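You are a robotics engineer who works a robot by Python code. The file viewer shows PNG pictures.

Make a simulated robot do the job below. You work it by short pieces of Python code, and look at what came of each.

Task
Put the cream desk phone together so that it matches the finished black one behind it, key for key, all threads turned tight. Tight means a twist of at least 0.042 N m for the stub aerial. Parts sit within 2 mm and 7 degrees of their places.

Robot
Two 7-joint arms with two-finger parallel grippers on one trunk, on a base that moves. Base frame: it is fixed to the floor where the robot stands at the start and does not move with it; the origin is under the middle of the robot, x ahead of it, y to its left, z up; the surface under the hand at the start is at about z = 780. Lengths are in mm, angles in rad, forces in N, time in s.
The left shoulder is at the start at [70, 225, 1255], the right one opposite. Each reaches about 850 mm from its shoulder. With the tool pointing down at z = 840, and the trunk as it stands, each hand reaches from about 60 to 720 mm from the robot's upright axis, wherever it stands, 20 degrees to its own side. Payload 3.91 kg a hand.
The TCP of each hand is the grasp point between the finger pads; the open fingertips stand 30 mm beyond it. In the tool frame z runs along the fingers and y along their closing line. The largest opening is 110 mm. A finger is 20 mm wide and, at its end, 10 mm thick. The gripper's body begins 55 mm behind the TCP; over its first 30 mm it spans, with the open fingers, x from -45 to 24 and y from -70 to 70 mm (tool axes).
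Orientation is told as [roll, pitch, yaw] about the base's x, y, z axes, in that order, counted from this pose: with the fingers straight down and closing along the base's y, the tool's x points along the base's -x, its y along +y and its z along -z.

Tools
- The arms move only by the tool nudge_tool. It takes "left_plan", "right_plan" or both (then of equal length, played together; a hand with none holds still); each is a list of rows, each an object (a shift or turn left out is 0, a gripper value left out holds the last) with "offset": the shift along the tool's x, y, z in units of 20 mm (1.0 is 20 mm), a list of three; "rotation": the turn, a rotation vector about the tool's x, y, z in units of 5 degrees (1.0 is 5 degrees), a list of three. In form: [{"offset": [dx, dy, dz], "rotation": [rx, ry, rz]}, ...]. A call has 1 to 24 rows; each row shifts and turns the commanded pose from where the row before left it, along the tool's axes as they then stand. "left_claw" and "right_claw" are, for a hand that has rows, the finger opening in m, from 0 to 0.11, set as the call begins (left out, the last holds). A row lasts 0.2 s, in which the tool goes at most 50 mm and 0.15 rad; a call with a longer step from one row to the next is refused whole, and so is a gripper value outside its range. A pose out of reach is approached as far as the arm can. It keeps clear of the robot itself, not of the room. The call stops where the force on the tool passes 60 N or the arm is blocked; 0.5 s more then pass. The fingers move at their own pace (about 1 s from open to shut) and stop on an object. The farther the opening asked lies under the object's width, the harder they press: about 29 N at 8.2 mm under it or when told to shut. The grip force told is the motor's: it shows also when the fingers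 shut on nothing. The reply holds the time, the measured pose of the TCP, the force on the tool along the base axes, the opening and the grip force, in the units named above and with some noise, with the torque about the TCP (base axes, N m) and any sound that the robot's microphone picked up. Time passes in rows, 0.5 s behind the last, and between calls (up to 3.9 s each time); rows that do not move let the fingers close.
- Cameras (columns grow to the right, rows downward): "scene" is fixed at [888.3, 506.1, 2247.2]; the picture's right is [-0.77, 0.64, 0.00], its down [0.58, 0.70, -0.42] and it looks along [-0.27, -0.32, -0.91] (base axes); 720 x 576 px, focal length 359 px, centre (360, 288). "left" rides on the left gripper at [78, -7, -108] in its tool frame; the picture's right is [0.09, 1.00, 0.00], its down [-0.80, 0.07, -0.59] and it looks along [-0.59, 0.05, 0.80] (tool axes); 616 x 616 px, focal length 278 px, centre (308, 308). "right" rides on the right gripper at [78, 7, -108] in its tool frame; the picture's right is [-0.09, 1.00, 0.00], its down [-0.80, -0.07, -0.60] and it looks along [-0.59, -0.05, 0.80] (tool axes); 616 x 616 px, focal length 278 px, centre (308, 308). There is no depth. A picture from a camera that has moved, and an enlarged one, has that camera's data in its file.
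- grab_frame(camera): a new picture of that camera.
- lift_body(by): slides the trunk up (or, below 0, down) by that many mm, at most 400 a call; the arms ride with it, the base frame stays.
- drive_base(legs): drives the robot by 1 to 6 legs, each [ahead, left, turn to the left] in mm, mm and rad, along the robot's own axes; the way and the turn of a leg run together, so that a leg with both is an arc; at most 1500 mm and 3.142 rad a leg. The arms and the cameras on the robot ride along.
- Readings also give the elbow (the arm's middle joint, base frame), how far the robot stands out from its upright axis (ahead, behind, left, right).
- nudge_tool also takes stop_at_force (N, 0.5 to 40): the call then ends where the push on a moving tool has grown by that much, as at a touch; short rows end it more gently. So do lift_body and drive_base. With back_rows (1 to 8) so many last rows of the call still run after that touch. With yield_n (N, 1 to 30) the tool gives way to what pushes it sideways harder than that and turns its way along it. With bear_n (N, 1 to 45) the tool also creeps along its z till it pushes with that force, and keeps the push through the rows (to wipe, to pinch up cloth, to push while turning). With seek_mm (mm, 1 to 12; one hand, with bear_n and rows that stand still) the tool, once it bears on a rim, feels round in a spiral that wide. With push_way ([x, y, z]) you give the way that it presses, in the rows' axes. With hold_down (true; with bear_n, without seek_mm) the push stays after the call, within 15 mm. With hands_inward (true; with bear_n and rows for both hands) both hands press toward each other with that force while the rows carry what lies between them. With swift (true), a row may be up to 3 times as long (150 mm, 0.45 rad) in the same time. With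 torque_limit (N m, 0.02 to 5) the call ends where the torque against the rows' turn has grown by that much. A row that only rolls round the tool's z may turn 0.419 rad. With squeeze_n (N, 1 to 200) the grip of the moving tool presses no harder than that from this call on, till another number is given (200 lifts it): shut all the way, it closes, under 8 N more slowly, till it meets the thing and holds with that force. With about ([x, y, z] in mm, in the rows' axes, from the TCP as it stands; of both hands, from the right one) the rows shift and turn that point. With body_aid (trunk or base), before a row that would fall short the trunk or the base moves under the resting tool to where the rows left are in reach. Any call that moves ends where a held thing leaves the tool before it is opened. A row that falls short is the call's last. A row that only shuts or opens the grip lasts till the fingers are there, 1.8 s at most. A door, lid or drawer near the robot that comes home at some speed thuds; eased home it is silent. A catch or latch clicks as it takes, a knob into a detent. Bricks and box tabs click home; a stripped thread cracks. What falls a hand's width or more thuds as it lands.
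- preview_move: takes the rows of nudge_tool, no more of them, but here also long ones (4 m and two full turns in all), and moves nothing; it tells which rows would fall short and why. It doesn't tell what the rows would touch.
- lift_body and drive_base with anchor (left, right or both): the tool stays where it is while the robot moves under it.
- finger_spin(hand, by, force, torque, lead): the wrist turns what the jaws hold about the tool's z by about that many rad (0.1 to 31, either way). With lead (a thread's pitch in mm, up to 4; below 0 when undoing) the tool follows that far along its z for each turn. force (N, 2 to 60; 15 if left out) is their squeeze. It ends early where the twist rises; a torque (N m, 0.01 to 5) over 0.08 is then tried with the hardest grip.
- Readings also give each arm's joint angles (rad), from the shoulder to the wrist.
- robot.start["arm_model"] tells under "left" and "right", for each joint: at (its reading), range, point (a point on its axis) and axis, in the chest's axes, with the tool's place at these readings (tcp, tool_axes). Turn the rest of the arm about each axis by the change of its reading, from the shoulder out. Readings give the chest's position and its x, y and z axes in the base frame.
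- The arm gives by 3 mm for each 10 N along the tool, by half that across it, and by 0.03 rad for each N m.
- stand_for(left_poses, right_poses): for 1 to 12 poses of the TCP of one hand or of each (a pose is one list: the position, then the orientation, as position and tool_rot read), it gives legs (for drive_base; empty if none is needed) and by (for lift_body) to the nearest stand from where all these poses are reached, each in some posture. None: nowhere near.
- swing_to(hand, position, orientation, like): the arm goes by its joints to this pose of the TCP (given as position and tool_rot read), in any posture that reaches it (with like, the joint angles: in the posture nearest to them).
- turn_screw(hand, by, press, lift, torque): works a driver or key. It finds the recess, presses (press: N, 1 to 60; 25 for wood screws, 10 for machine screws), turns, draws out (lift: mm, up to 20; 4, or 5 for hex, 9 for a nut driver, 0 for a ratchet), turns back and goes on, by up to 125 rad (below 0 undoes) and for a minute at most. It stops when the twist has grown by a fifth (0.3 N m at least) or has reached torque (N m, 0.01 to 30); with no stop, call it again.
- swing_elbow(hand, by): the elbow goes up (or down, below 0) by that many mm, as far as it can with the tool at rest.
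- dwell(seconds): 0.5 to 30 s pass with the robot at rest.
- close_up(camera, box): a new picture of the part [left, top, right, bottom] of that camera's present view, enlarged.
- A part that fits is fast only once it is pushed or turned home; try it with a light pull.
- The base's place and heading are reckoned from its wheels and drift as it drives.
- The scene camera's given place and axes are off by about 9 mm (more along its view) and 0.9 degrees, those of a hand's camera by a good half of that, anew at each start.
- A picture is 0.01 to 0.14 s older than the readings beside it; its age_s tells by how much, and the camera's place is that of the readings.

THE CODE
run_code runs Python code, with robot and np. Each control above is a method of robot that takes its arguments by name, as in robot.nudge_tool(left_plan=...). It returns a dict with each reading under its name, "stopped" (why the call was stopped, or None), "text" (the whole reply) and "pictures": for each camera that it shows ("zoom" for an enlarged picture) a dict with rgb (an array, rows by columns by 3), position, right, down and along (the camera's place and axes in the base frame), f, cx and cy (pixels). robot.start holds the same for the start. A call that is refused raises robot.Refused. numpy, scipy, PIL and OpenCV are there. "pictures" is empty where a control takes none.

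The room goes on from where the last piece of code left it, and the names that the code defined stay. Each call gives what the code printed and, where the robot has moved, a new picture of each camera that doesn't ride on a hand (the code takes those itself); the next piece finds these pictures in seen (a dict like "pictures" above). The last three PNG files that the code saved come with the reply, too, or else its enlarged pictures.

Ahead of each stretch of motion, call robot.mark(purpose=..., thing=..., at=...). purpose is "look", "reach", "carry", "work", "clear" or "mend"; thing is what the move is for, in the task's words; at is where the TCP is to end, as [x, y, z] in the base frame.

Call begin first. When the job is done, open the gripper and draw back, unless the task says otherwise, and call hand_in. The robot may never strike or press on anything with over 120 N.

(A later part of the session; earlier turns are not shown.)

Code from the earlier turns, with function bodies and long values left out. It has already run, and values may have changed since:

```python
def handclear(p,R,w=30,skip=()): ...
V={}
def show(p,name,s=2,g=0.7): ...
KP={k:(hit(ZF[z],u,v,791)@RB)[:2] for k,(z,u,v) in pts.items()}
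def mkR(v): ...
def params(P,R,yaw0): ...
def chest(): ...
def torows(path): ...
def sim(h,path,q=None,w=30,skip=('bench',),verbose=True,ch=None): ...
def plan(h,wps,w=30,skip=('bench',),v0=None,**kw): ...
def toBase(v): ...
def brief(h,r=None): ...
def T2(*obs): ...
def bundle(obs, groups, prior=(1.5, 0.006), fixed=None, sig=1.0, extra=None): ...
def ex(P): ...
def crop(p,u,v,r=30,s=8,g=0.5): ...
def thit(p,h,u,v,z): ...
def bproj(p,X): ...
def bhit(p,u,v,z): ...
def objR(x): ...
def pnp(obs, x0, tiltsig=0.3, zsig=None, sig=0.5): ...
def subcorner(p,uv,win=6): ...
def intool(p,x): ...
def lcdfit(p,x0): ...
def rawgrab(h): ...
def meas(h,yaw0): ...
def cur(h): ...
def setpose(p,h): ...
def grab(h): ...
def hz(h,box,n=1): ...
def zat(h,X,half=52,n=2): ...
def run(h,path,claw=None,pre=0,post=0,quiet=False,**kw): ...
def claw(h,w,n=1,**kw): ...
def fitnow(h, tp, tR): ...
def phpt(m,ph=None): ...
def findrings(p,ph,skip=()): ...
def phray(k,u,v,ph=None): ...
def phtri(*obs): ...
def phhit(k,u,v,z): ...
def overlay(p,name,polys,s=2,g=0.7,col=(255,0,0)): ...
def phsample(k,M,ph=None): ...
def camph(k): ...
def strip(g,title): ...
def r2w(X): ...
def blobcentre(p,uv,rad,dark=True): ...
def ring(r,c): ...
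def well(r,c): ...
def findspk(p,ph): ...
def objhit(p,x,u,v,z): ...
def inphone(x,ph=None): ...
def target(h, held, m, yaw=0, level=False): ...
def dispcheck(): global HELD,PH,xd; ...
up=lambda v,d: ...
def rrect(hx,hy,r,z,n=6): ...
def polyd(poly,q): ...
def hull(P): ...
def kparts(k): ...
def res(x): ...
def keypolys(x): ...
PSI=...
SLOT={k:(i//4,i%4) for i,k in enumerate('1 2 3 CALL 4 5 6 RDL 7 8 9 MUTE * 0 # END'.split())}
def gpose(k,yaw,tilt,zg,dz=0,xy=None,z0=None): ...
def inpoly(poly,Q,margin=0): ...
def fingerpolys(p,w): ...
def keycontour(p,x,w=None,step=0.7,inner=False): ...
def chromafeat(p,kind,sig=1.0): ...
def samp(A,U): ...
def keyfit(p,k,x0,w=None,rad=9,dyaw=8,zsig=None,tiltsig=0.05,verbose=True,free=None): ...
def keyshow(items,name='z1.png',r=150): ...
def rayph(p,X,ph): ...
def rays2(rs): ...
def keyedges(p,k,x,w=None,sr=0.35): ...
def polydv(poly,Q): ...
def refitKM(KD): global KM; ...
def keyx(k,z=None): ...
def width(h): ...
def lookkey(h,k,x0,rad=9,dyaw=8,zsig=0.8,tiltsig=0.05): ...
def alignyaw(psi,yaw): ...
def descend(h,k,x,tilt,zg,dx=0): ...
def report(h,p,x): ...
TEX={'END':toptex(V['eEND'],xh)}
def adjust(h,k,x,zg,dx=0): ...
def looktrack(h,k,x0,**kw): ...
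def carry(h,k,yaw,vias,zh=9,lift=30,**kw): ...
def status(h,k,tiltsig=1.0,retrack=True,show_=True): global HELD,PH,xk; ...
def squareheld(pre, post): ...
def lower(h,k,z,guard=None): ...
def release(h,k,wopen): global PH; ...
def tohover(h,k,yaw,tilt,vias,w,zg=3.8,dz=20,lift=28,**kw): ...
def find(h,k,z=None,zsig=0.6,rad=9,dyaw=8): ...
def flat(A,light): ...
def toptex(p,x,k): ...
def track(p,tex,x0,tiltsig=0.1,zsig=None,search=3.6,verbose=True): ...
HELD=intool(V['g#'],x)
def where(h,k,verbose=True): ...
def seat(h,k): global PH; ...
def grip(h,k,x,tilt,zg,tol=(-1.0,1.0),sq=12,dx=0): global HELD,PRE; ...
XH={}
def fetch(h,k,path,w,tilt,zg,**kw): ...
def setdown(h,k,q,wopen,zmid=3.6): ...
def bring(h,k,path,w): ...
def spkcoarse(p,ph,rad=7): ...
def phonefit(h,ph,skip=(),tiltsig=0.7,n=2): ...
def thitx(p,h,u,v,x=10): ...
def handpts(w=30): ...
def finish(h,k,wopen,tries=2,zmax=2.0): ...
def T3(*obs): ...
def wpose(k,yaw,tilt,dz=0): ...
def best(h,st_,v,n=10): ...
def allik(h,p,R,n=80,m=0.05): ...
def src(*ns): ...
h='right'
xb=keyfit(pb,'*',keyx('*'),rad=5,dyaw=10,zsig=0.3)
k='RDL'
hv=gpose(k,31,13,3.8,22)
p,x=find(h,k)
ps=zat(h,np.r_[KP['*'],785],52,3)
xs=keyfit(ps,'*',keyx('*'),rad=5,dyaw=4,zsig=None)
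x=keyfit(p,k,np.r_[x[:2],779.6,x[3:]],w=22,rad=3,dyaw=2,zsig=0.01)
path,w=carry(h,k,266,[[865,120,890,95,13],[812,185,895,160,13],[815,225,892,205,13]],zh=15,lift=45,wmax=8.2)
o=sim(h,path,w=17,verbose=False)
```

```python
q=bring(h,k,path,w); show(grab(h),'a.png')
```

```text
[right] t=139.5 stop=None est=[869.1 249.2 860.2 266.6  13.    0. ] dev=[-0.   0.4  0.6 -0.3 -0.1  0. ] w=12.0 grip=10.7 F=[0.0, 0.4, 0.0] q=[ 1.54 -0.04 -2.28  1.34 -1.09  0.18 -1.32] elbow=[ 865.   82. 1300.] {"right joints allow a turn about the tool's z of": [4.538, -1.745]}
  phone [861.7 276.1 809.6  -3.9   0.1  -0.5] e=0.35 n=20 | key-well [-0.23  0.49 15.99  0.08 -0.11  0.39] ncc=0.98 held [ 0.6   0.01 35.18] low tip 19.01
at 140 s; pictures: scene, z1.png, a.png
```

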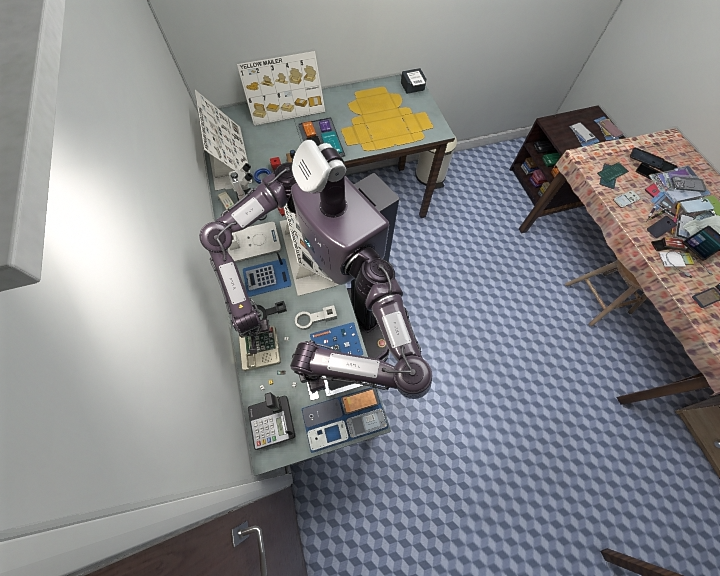

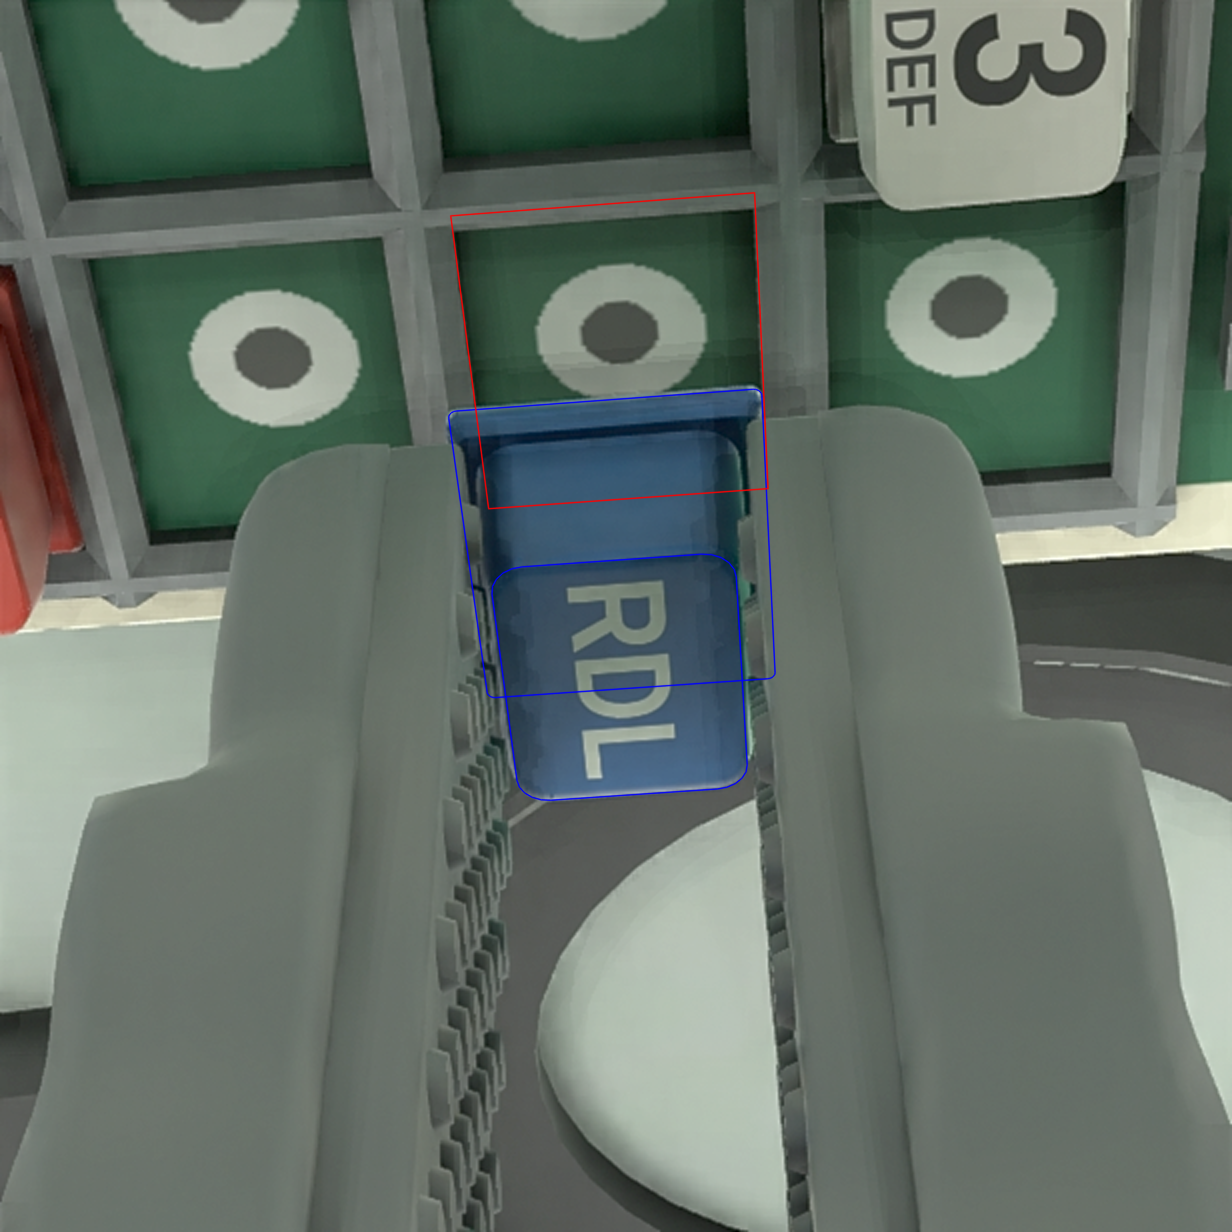

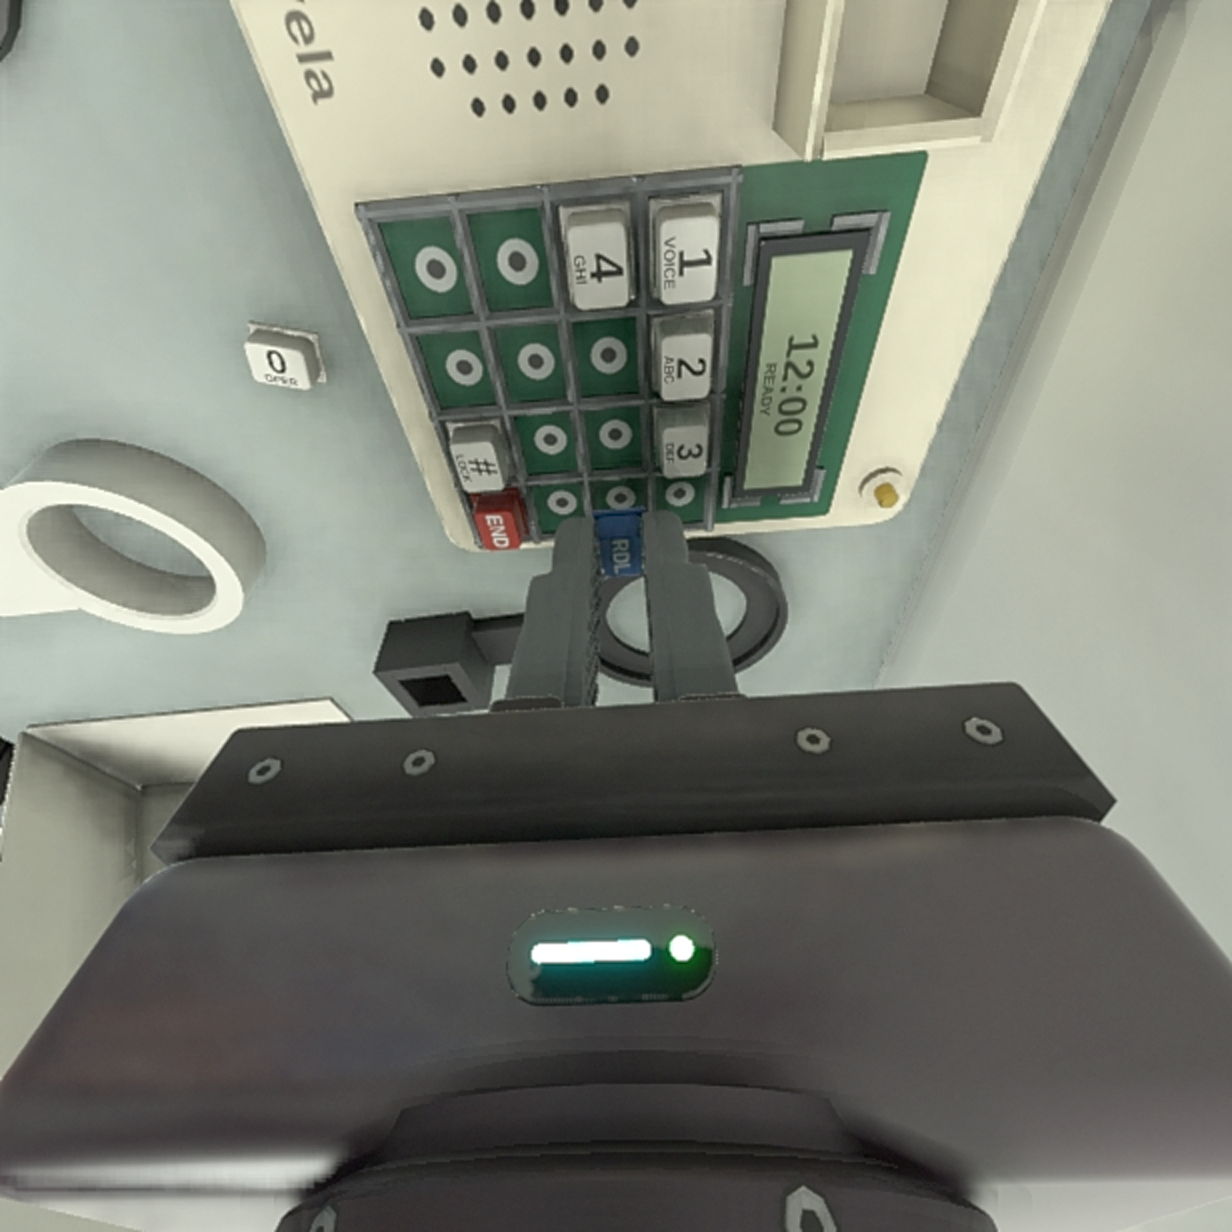

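```python
print(setdown(h,k,q,19,zmid=4.0))
```

```text
lower [  0.19  -0.61 -11.99   0.  ]
  [right] t=140.8 stop=None est=[869.  248.7 848.2 266.6  13.    0. ] dev=[-2.   0.9 -0.1 -0.1  0.  -0. ] w=12.0 grip=10.3 F=[0.7, 0.0, -0.7] q=[ 1.5  -0.04 -2.27  1.31 -1.1   0.15 -1.34] elbow=[ 859.   82. 1288.] {"right joints allow a turn about the tool's z of": [4.538, -1.745]}
  phone [861.6 276.4 809.6  -3.8   0.1  -0.6] e=0.37 n=19 | key-well [-0.2  -0.14  3.88 -0.06 -0.1   0.47] ncc=0.98 held [ 0.6   0.01 35.19] low tip 6.93
  final [ 0.19  0.07 -5.48  0.  ]
   stopped in row 6 (right hand): the force on the to [0.3, 0.3, -0.3]
  phone [860.2 276.1 810.8  -4.    0.   -0.5] e=0.39 n=19 | key-well [ 0.71 -0.36  0.62 -0.04 -0.05  0.37] ncc=0.99 held [ 0.56  0.   35.26] low tip 3.70
  [right] t=143.4 stop=None est=[868.4 248.2 846.1 266.5  13.   -0. ] dev=[-0.2 -0.2 -0.4  0.4 -0.1  0. ] w=18.7 grip=0.0 F=[-0.58, -0.12, 0.6] q=[ 1.5  -0.04 -2.27  1.3  -1.09  0.15 -1.35] elbow=[ 862.   81. 1286.] {"right joints allow a turn about the tool's z of": [4.538, -1.745]}
  RDL: [-0.22 -1.82 -1.35 -0.69] ncc=0.992 per mm down [-0.04 -0.94]; at z=0: [-0.16 -0.55]
True
at 143 s; pictures: scene, z1.png
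```

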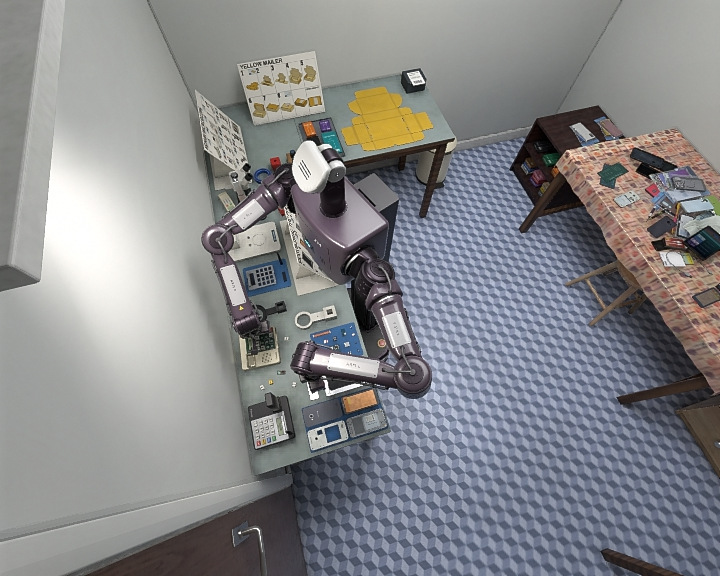

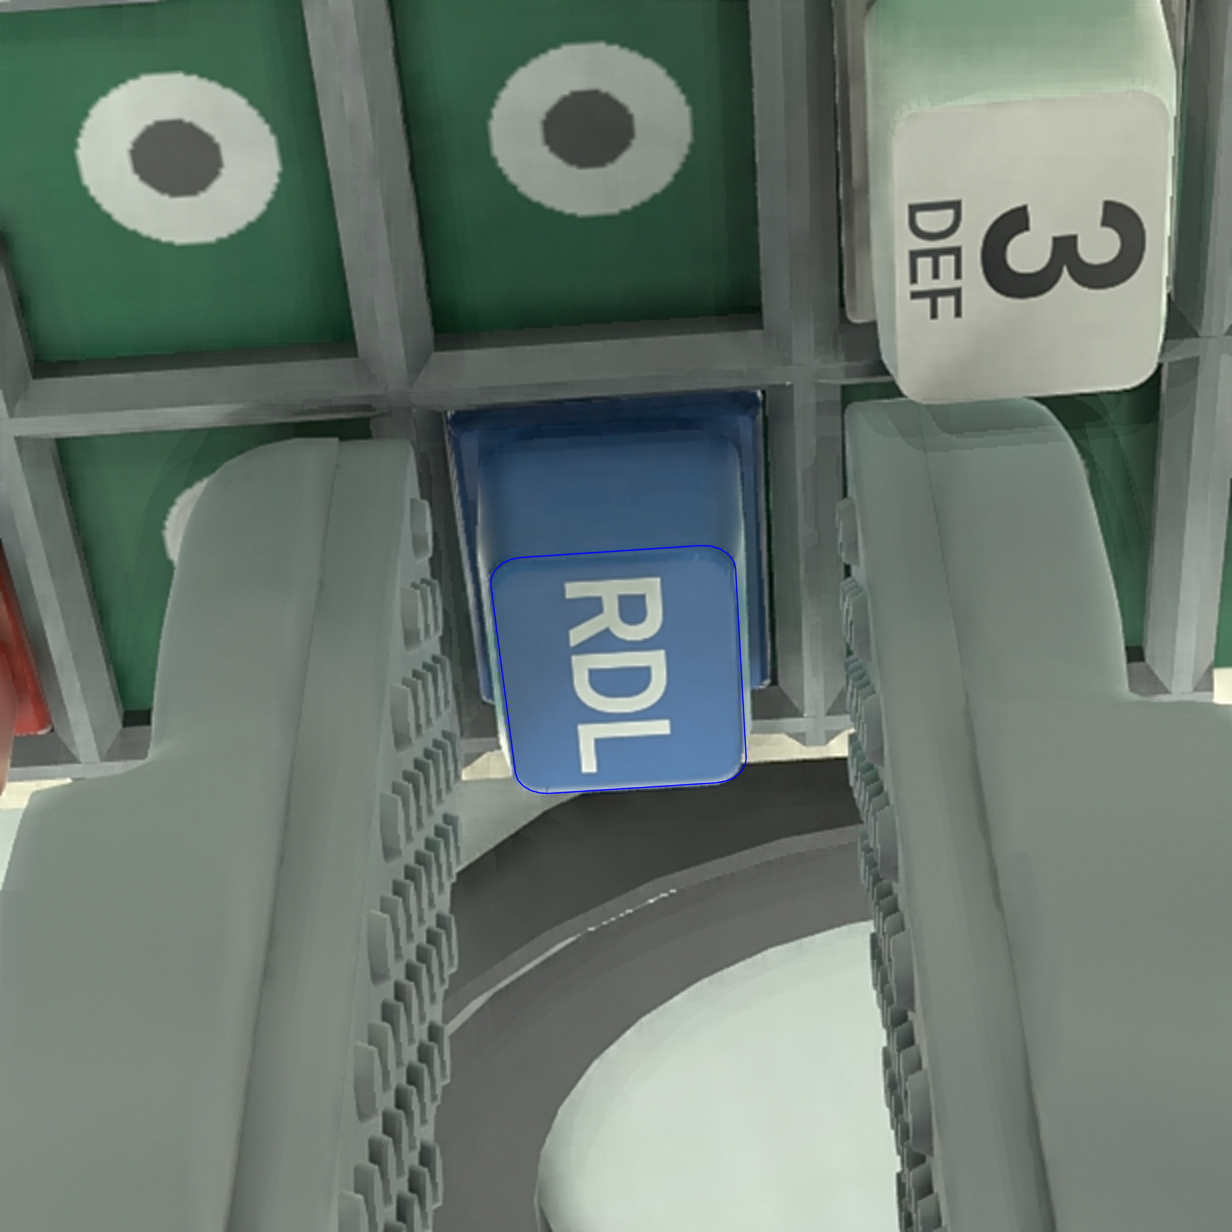

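```python
PH=np.r_[861.5,276.2,809.7,-3.9,0,0]
k='*'; KP[k]=np.array([959.0,-55.9]); PSI[k]=167.7
v=cur(h); hv=gpose(k,-12.3,16,2.4,22); hv[0]-=5
path=plan(h,[up(v,28),[820,205,885,205,13],[812,145,892,155,12],[850,30,890,70,12],[925,-48,868,-5,16],hv],w=26,wmax=8.2)
o=sim(h,path,w=26,verbose=False)
for v,oo in list(zip(path,o))[::3]: print(v.round(0),oo[1],oo[2],round(oo[3]),oo[4].round(2),oo[5].round(0))
print(path[24].round(0))
for t in (14,16,18):
    g=gpose(k,-12.3,t,2.4); print(t,handclear(g[:3],mkR(g),26,('bench',)))
for t in (8,11,13,16):
    g=wpose(k,176,t); print(t,handclear(g[:3],mkR(g),22,('bench','cream')))
```

```text
right: rows 37, ikfail [], arm (21.0, 'wall', 16)@37, hand (5.4, 'cream', 79)@0, self 134, end q [ 1.07  1.21 -1.79  1.82 -0.78 -0.57  2.6 ] elbow [ 787. -265. 1257.]
[868. 248. 846. 266.  13.  -0.] (62.6, 'wall', 13) (5.4, 'cream', 79) 134 [ 1.5  -0.05 -2.28  1.29 -1.09  0.16 -1.36] [ 861.   84. 1284.]
[861. 241. 876. 257.  13.  -0.] (54.1, 'wall', 5) (35.1, 'cream', 79) 141 [ 1.54  0.03 -2.2   1.4  -1.15  0.16 -1.19] [ 871.   64. 1299.]
[841. 224. 880. 232.  13.  -0.] (43.0, 'wall', 5) (39.5, 'cream', 65) 152 [ 1.5   0.17 -2.1   1.49 -1.19  0.13 -0.8 ] [ 883.   26. 1288.]
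[822. 207. 885. 208.  13.  -0.] (37.0, 'wall', 5) (43.4, 'wall', 50) 164 [ 1.45  0.32 -2.01  1.63 -1.18  0.07 -0.4 ] [ 889.  -19. 1276.]
[816. 179. 888. 183.  13.   0.] (38.9, 'wall', 5) (37.2, 'wall', 50) 181 [ 1.4   0.51 -1.95  1.77 -1.15 -0.01 -0.04] [ 887.  -77. 1267.]
[813. 149. 892. 158.  12.   0.] (51.8, 'wall', 5) (49.6, 'wall', 50) 180 [ 1.36  0.71 -1.91  1.91 -1.1  -0.11  0.31] [ 874. -134. 1262.]
[822. 116. 891. 134.  12.   0.] (51.6, 'wall', 16) (55.8, 'blockB', 78) 165 [ 1.31  0.89 -1.88  2.   -1.03 -0.19  0.61] [ 851. -187. 1262.]
[833.  83. 891. 109.  12.   0.] (56.3, 'wall', 16) (65.8, 'blockB', 78) 159 [ 1.26  1.06 -1.86  2.07 -0.95 -0.26  0.9 ] [ 823. -230. 1265.]
[844.  50. 890.  85.  12.   0.] (64.8, 'wall', 16) (79.2, 'ringB', 78) 155 [ 1.22  1.2  -1.85  2.11 -0.88 -0.34  1.2 ] [ 795. -262. 1272.]
[860.  20. 887.  60.  13.   0.] (69.2, 'wall', 16) (72.4, 'wall', 0) 160 [ 1.18  1.3  -1.84  2.12 -0.81 -0.41  1.51] [ 774. -281. 1278.]
[885.  -6. 880.  35.  14.   0.] (65.1, 'wall', 16) (62.8, 'wall', 0) 172 [ 1.14  1.34 -1.82  2.09 -0.76 -0.48  1.85] [ 765. -288. 1279.]
[909. -32. 873.  11.  15.   0.] (53.8, 'wall', 16) (48.0, 'wall', 42) 186 [ 1.12  1.33 -1.8   2.03 -0.77 -0.55  2.24] [ 766. -287. 1277.]
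[941. -53. 843. -11.  16.   0.] (25.7, 'wall', 16) (17.3, 'wall', 45) 216 [ 1.08  1.23 -1.79  1.86 -0.79 -0.58  2.58] [ 784. -270. 1261.]
[844.  50. 890.  85.  12.   0.]
14 (3.7, 'wall', 45)
16 (7.1, 'wall', 45)
18 (10.5, 'wall', 45)
8 (22.3, 'wall', 50)
11 (15.3, 'wall', 50)
13 (10.9, 'wall', 50)
16 (4.4, 'wall', 50)
at 143 s; pictures: none, as the robot has not moved
```

```python
robot.mark(purpose='reach',thing='* key',at=toBase(gpose(k,-12.3,16,2.4)))
r=run(h,path[:25])
V['Rp1']=grab(h); V['Rp1z']=zat(h,[825,-25,797],150,2)
if not r['stopped']:
    r=run(h,path[24:],claw=26)
    p,x=find(h,k); keyshow([(p,x)],r=250); V['Rs']=grab(h); show(V['Rs'],'a.png'); show(V['Rp1'],'b.png')
```

```text
[right] t=148.8 stop=None est=[845.   49.5 889.5  84.6  11.8  -0. ] dev=[ 2.5 -0.2 -1.5  0.1 -0.3 -0. ] w=18.7 grip=0.0 F=[0.2, 0.0, -0.6] q=[ 1.18  1.21 -1.81  2.12 -0.89 -0.35  1.19] elbow=[ 793. -270. 1267.] {"right joints allow a turn about the tool's z of": [1.745, -4.363]}
  [right] t=152.4 stop=None est=[946.8 -53.2 834.5 -12.   15.9   0.1] dev=[ 1.5  1.5 -2.1  0.5 -0.1  0.2] w=25.8 grip=0.1 F=[-0.1, -0.3, 0.0] q=[ 1.04  1.21 -1.76  1.83 -0.78 -0.58  2.59] elbow=[ 786. -270. 1254.] {"right joints allow a turn about the tool's z of": [0.349, -5.76]}
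  key *: [958.97 -55.84 781.21 167.52  -0.02   0.02] n=150/151 med=0.051mm
  free-depth [958.96 -55.84 781.22 167.53]
at 152 s; pictures: scene, z1.png, a.png, b.png
```

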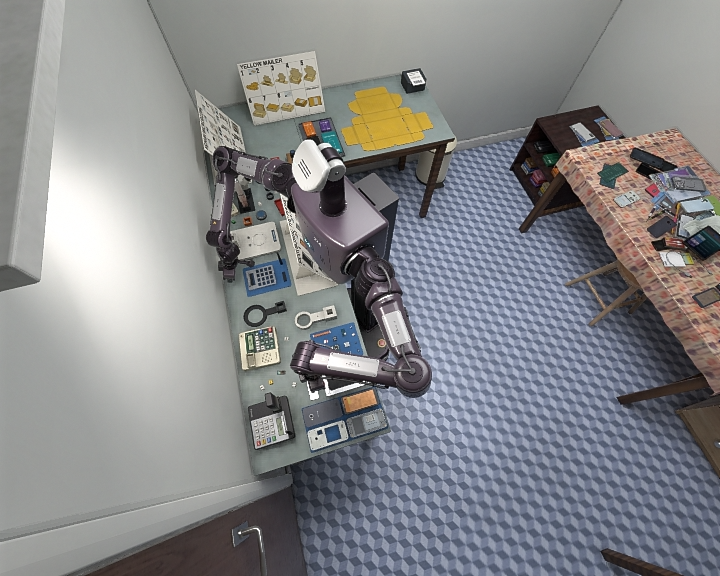

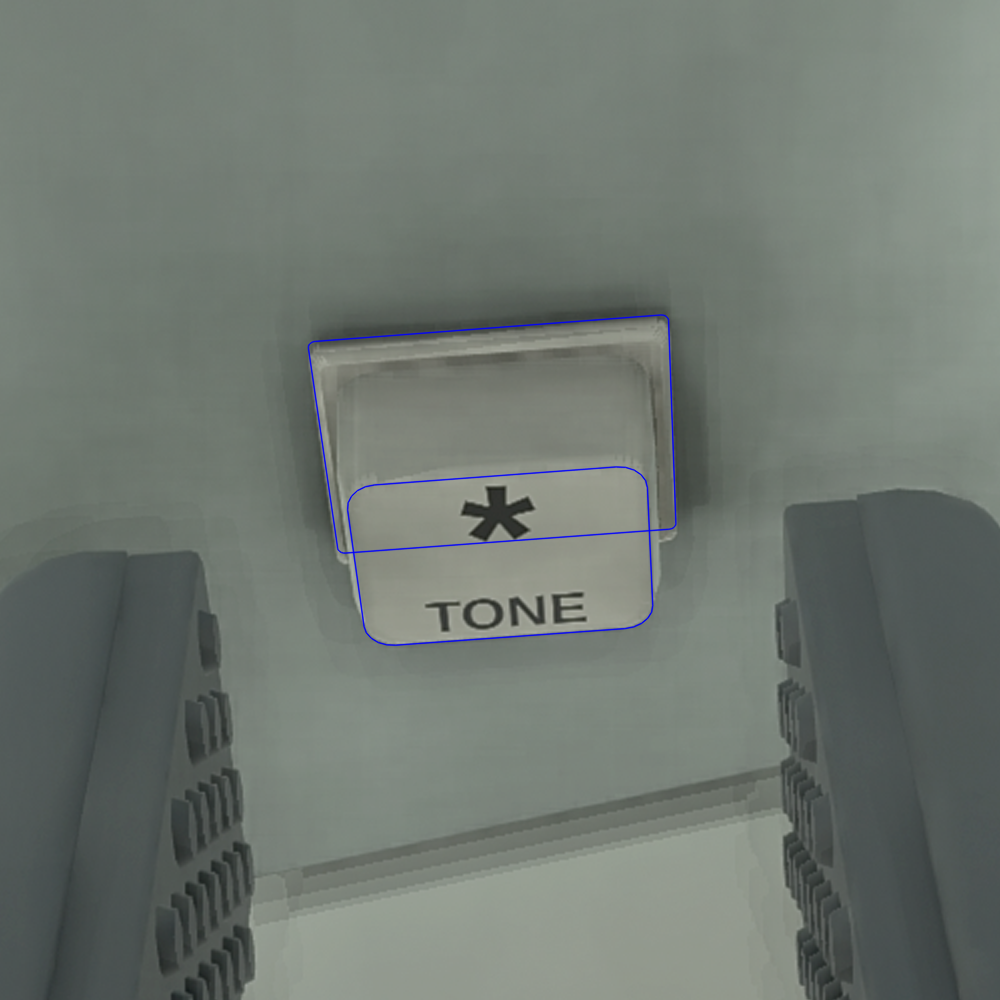

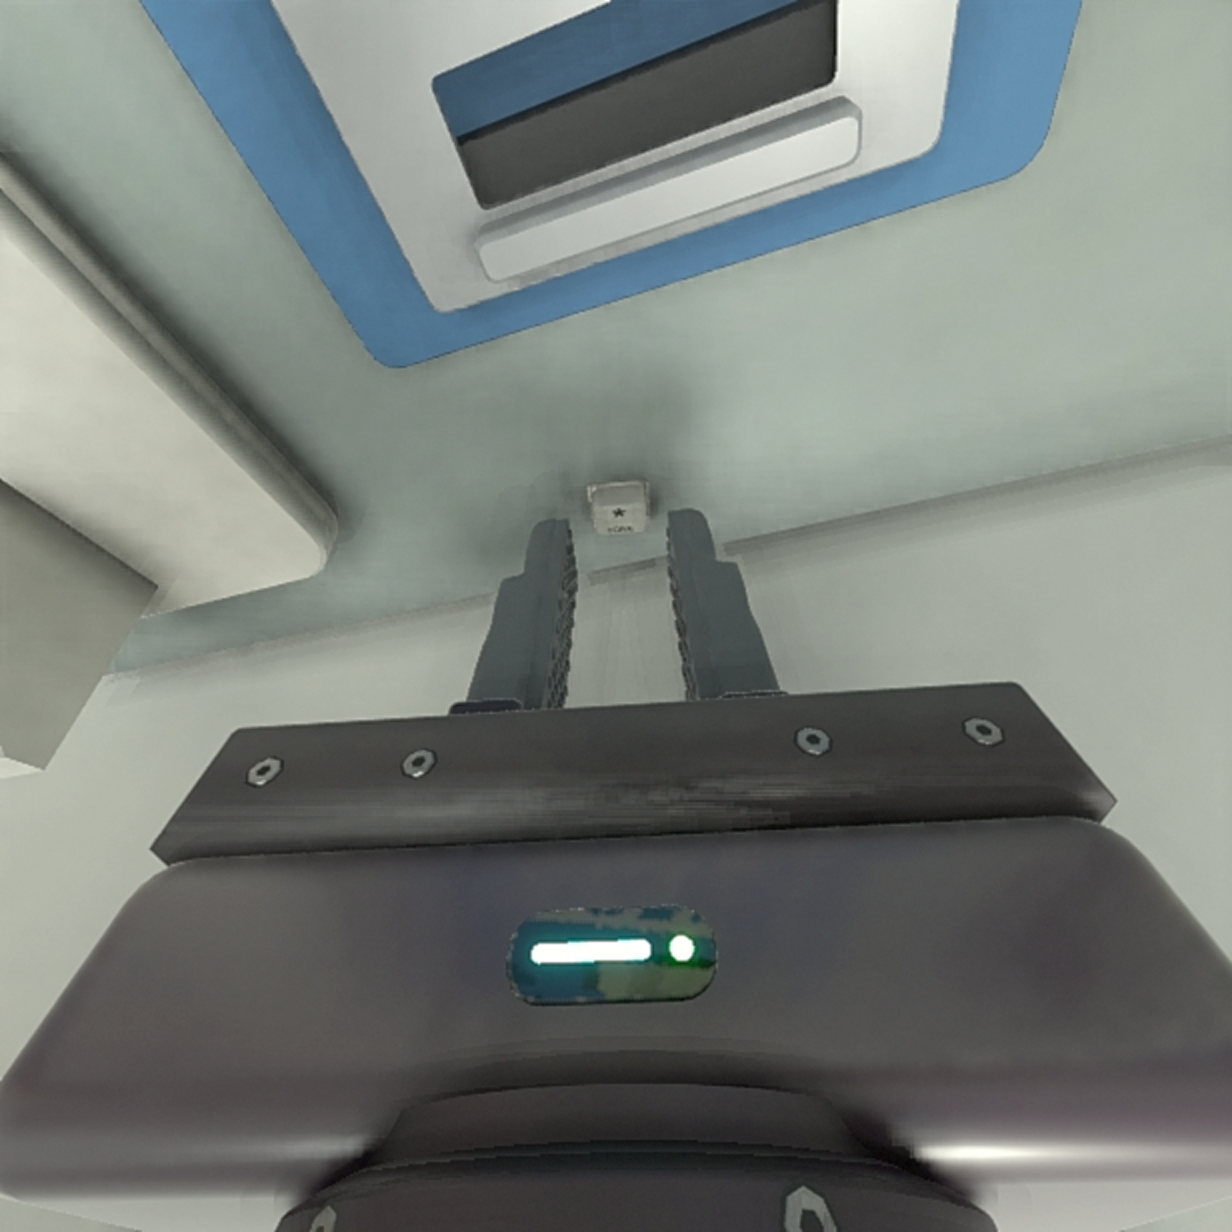

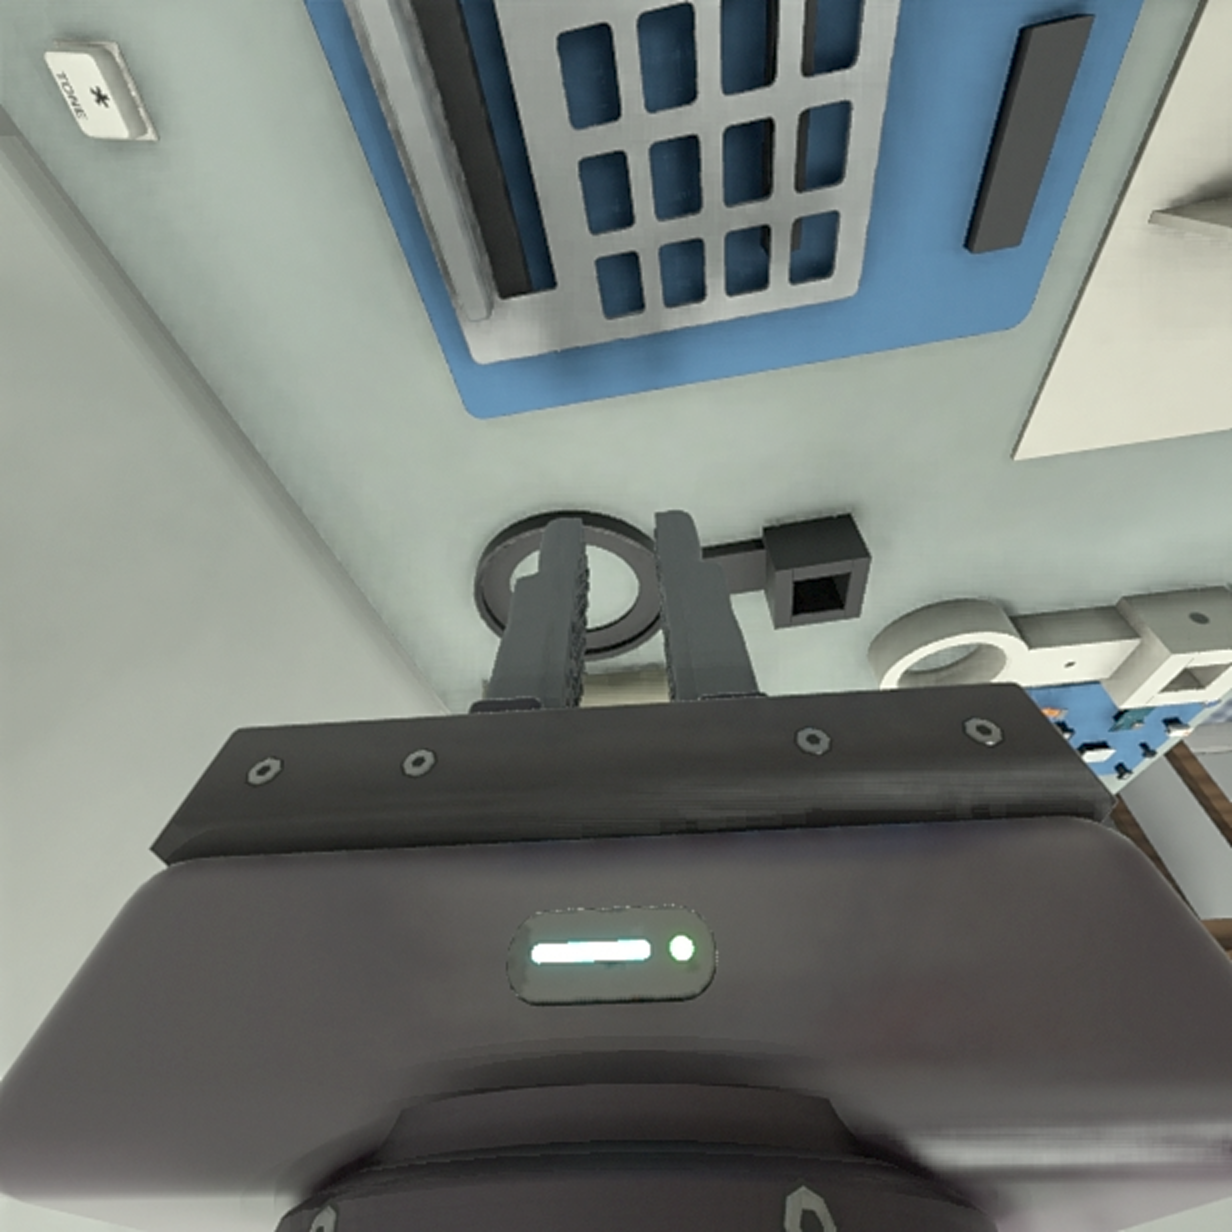

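```python
TEX[k]=toptex(p,x,k); XH[k]=x
print(grip(h,k,x,16,2.6,tol=(-1.0,1.0)))
```

```text
clear (7.1, 'wall', 45)
  [right] t=153.5 stop=None est=[951.  -54.1 815.3 -12.4  16.    0. ] dev=[ 0.5 -0.4 -0.7  0.2 -0.3  0.2] w=25.8 grip=0.1 F=[0.3, 0.1, -0.4] q=[ 1.01  1.17 -1.77  1.76 -0.73 -0.57  2.57] elbow=[ 791. -262. 1243.] {"right joints allow a turn about the tool's z of": [0.524, -5.76]}
  track: [957.46 -55.46 780.12 167.61   0.     0.02] ncc=0.994
  tips off key: along 1.63 across -0.07; low corner 3.59 above key foot; yaw err -0.1
  [right] t=154.7 stop=None est=[951.2 -54.2 815.4 -12.4  16.    0. ] dev=[ 1.5 -0.4  0.8  0.1  0.   0. ] w=15.6 grip=12.1 F=[-0.18, 0.01, 0.09] q=[ 1.01  1.17 -1.77  1.76 -0.73 -0.58  2.57] elbow=[ 788. -264. 1246.] {"right joints allow a turn about the tool's z of": [0.524, -5.76]}
  track: [958.21 -55.77 780.29 167.47  -0.01  -0.03] ncc=0.993
  pre [ 3.31  0.07 35.65] held [ 2.76 -0.06 35.75]
True
at 155 s; pictures: scene, z1.png
```

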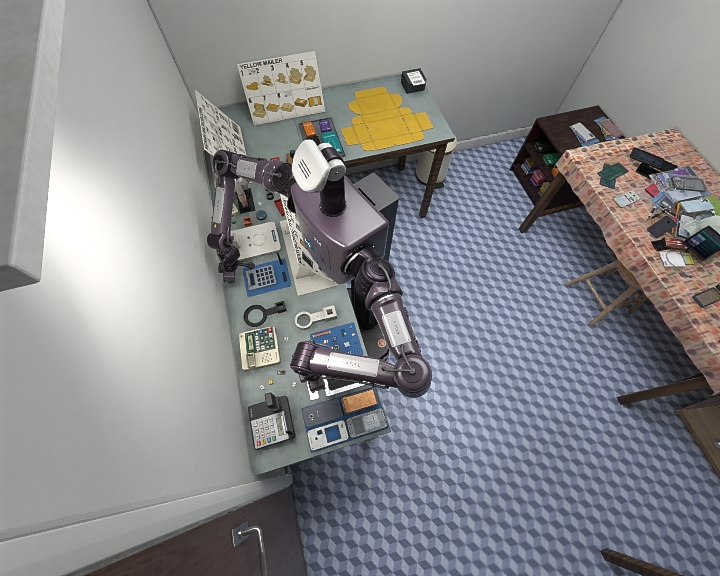

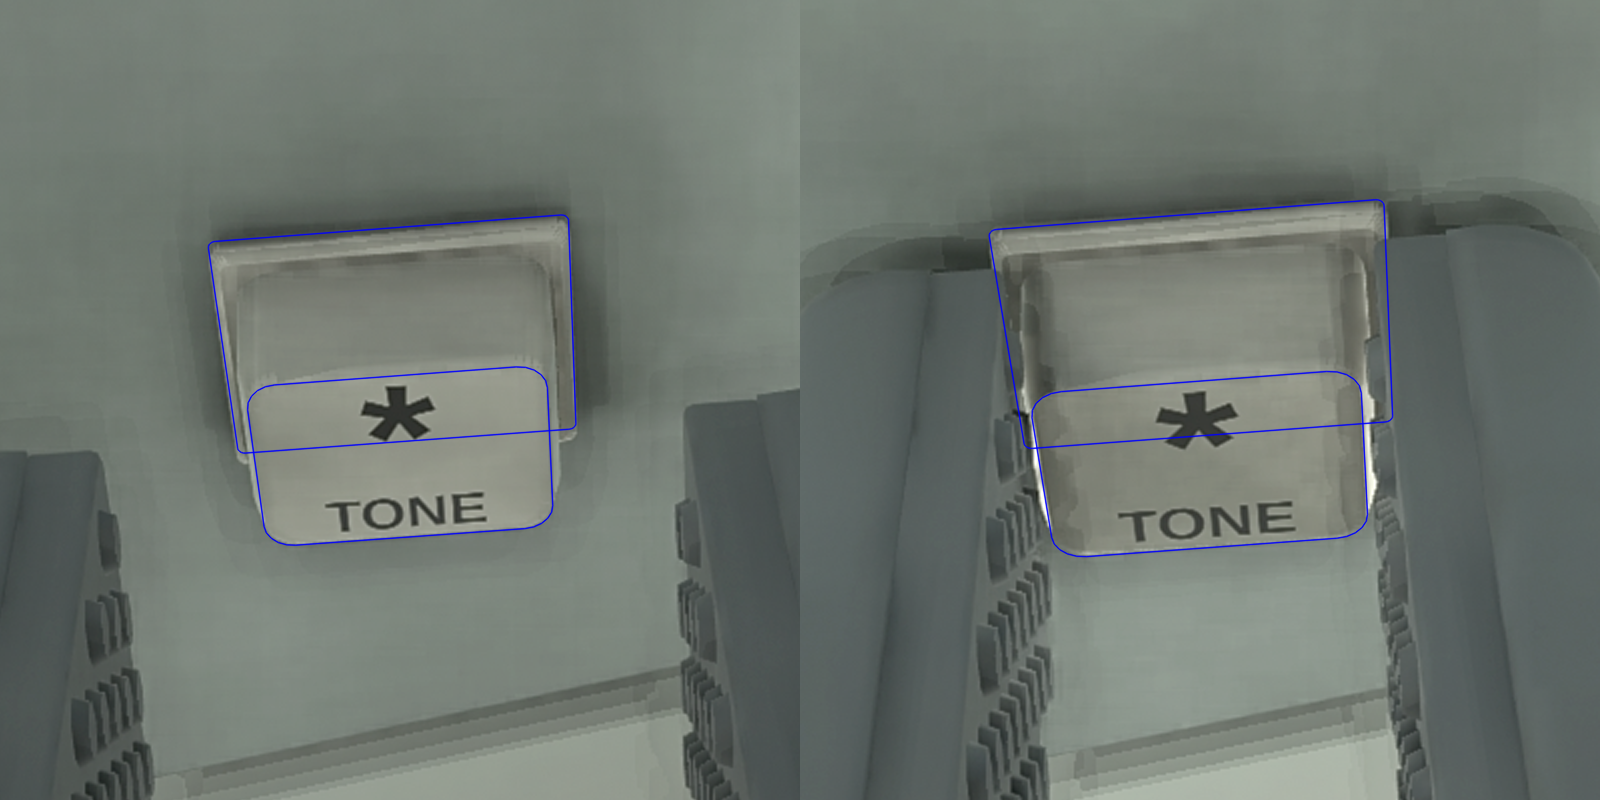

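```python
def carry2(h,k,yaw,tilt,vias,zh=15,lift=(0,0,45),top=20,**kw):
    v=cur(h); w=v.copy(); x=fitnow(h,*HELD); w[3]=yaw+((PH[3]-(x[3]+yaw-v[3]))+180)%360-180; w[4]=tilt; w[5]=0
    w[:3]=phpt(well(*SLOT[k])+[0,0,zh])-mkR(w)@HELD[0]
    wps=[np.r_[v[:3]+lift,v[3:]]]+list(vias)+[up(w,top),w]
    return plan(h,wps,w=17,**kw),w
def listing(h,path,w=20,step=3):
    o=sim(h,path,w=w,verbose=False); idx=sorted(set(list(range(0,len(path),step))+[len(path)-1]))
    for i in idx: oo=o[i]; print(i,path[i].round(0),oo[1],oo[2],round(oo[3]),oo[4].round(2),oo[5].round(0))
path,w=carry2(h,k,176,12,[[880,60,885,55,13],[822,270,890,150,12]],lift=(-10,2,42),wmax=8.4); print(w.round(1),len(path)); listing(h,path)
```

```text
right: rows 26, ikfail [], arm (16.9, 'wall', 16)@0, hand (6.8, 'wall', 45)@0, self 137, end q [ 1.38  0.05 -2.01  1.23 -1.08  0.17  0.06] elbow [ 867.   56. 1254.]
[840.1 312.  860.2 176.2  12.    0. ] 27
0 [951. -54. 815. -12.  16.   0.] (16.9, 'wall', 16) (6.8, 'wall', 45) 229 [ 1.01  1.16 -1.77  1.75 -0.73 -0.57  2.57] [ 792. -260. 1244.]
3 [934. -39. 861.  -4.  16.   0.] (30.3, 'wall', 16) (24.8, 'wall', 45) 200 [ 1.08  1.25 -1.74  1.92 -0.84 -0.58  2.51] [ 782. -275. 1263.]
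6 [911.   3. 871.  21.  15.   0.] (44.7, 'wall', 16) (44.4, 'wall', 42) 184 [ 1.11  1.23 -1.77  2.   -0.81 -0.53  2.14] [ 786. -272. 1264.]
9 [888.  45. 881.  46.  13.   0.] (49.9, 'wall', 16) (51.8, 'wall', 0) 171 [ 1.16  1.17 -1.79  2.04 -0.84 -0.47  1.8 ] [ 800. -259. 1262.]
12 [870.  96. 886.  71.  13.   0.] (47.2, 'wall', 16) (58.9, 'wall', 0) 170 [ 1.21  1.03 -1.8   2.01 -0.9  -0.39  1.51] [ 826. -226. 1255.]
15 [855. 151. 887.  96.  13.   0.] (42.5, 'wall', 16) (63.5, 'ringB', 65) 183 [ 1.25  0.83 -1.81  1.93 -0.97 -0.29  1.22] [ 856. -174. 1248.]
18 [839. 207. 889. 122.  12.   0.] (42.4, 'wall', 16) (47.9, 'cream', 65) 187 [ 1.31  0.61 -1.84  1.8  -1.03 -0.18  0.92] [ 878. -109. 1248.]
21 [824. 263. 890. 147.  12.   0.] (40.1, 'wall', 5) (48.5, 'wall', 50) 164 [ 1.36  0.36 -1.88  1.62 -1.08 -0.04  0.6 ] [ 885.  -33. 1253.]
24 [837. 305. 882. 172.  12.   0.] (42.2, 'wall', 16) (18.4, 'wall', 50) 144 [ 1.41  0.12 -1.96  1.34 -1.1   0.14  0.16] [ 875.   38. 1263.]
26 [840. 312. 860. 176.  12.   0.] (40.9, 'wall', 16) (14.6, 'wall', 50) 137 [ 1.38  0.05 -2.01  1.23 -1.08  0.17  0.06] [ 867.   56. 1254.]
at 155 s; pictures: none, as the robot has not moved
```

```python
v=cur(h)
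path=plan(h,[v+[-10,2,40,5,0,0],[880,60,885,55,13],[822,270,890,150,12],w+[-3,-3,16,-4,0,0],w],w=17,wmax=8.5,ease=1.0); print(len(path)-1,np.abs(np.diff(path,axis=0)).max(0).round(1))
q=bring(h,k,path,w); show(grab(h),'a.png')
```

```text
right: rows 24, ikfail [], arm (16.9, 'wall', 16)@0, hand (6.8, 'wall', 45)@0, self 137, end q [ 1.38  0.05 -2.01  1.23 -1.07  0.17  0.06] elbow [ 867.   56. 1254.]
  preview: every row is in reach
24 [ 8.9 18.8 25.6  8.5  0.4  0. ]
  [right] t=160.7 stop=None est=[841.2 312.4 860.2 176.1  11.7   0.1] dev=[ 1.7  0.7 -0.1 -0.1 -0.4  0.1] w=15.6 grip=11.3 F=[-0.2, 0.6, 0.9] q=[ 1.4   0.06 -2.02  1.27 -1.06  0.17  0.09] elbow=[ 870.   55. 1256.] {"right joints allow a turn about the tool's z of": [3.142, -3.491]}
  phone [860.5 275.9 810.1  -3.8  -0.4   0.1] e=0.24 n=53 | key-well [ 2.33  0.84 14.65 -0.16 -3.88 -0.14] ncc=0.99 held [ 2.79 -0.04 35.8 ] low tip 18.81
at 161 s; pictures: scene, z1.png, a.png
```

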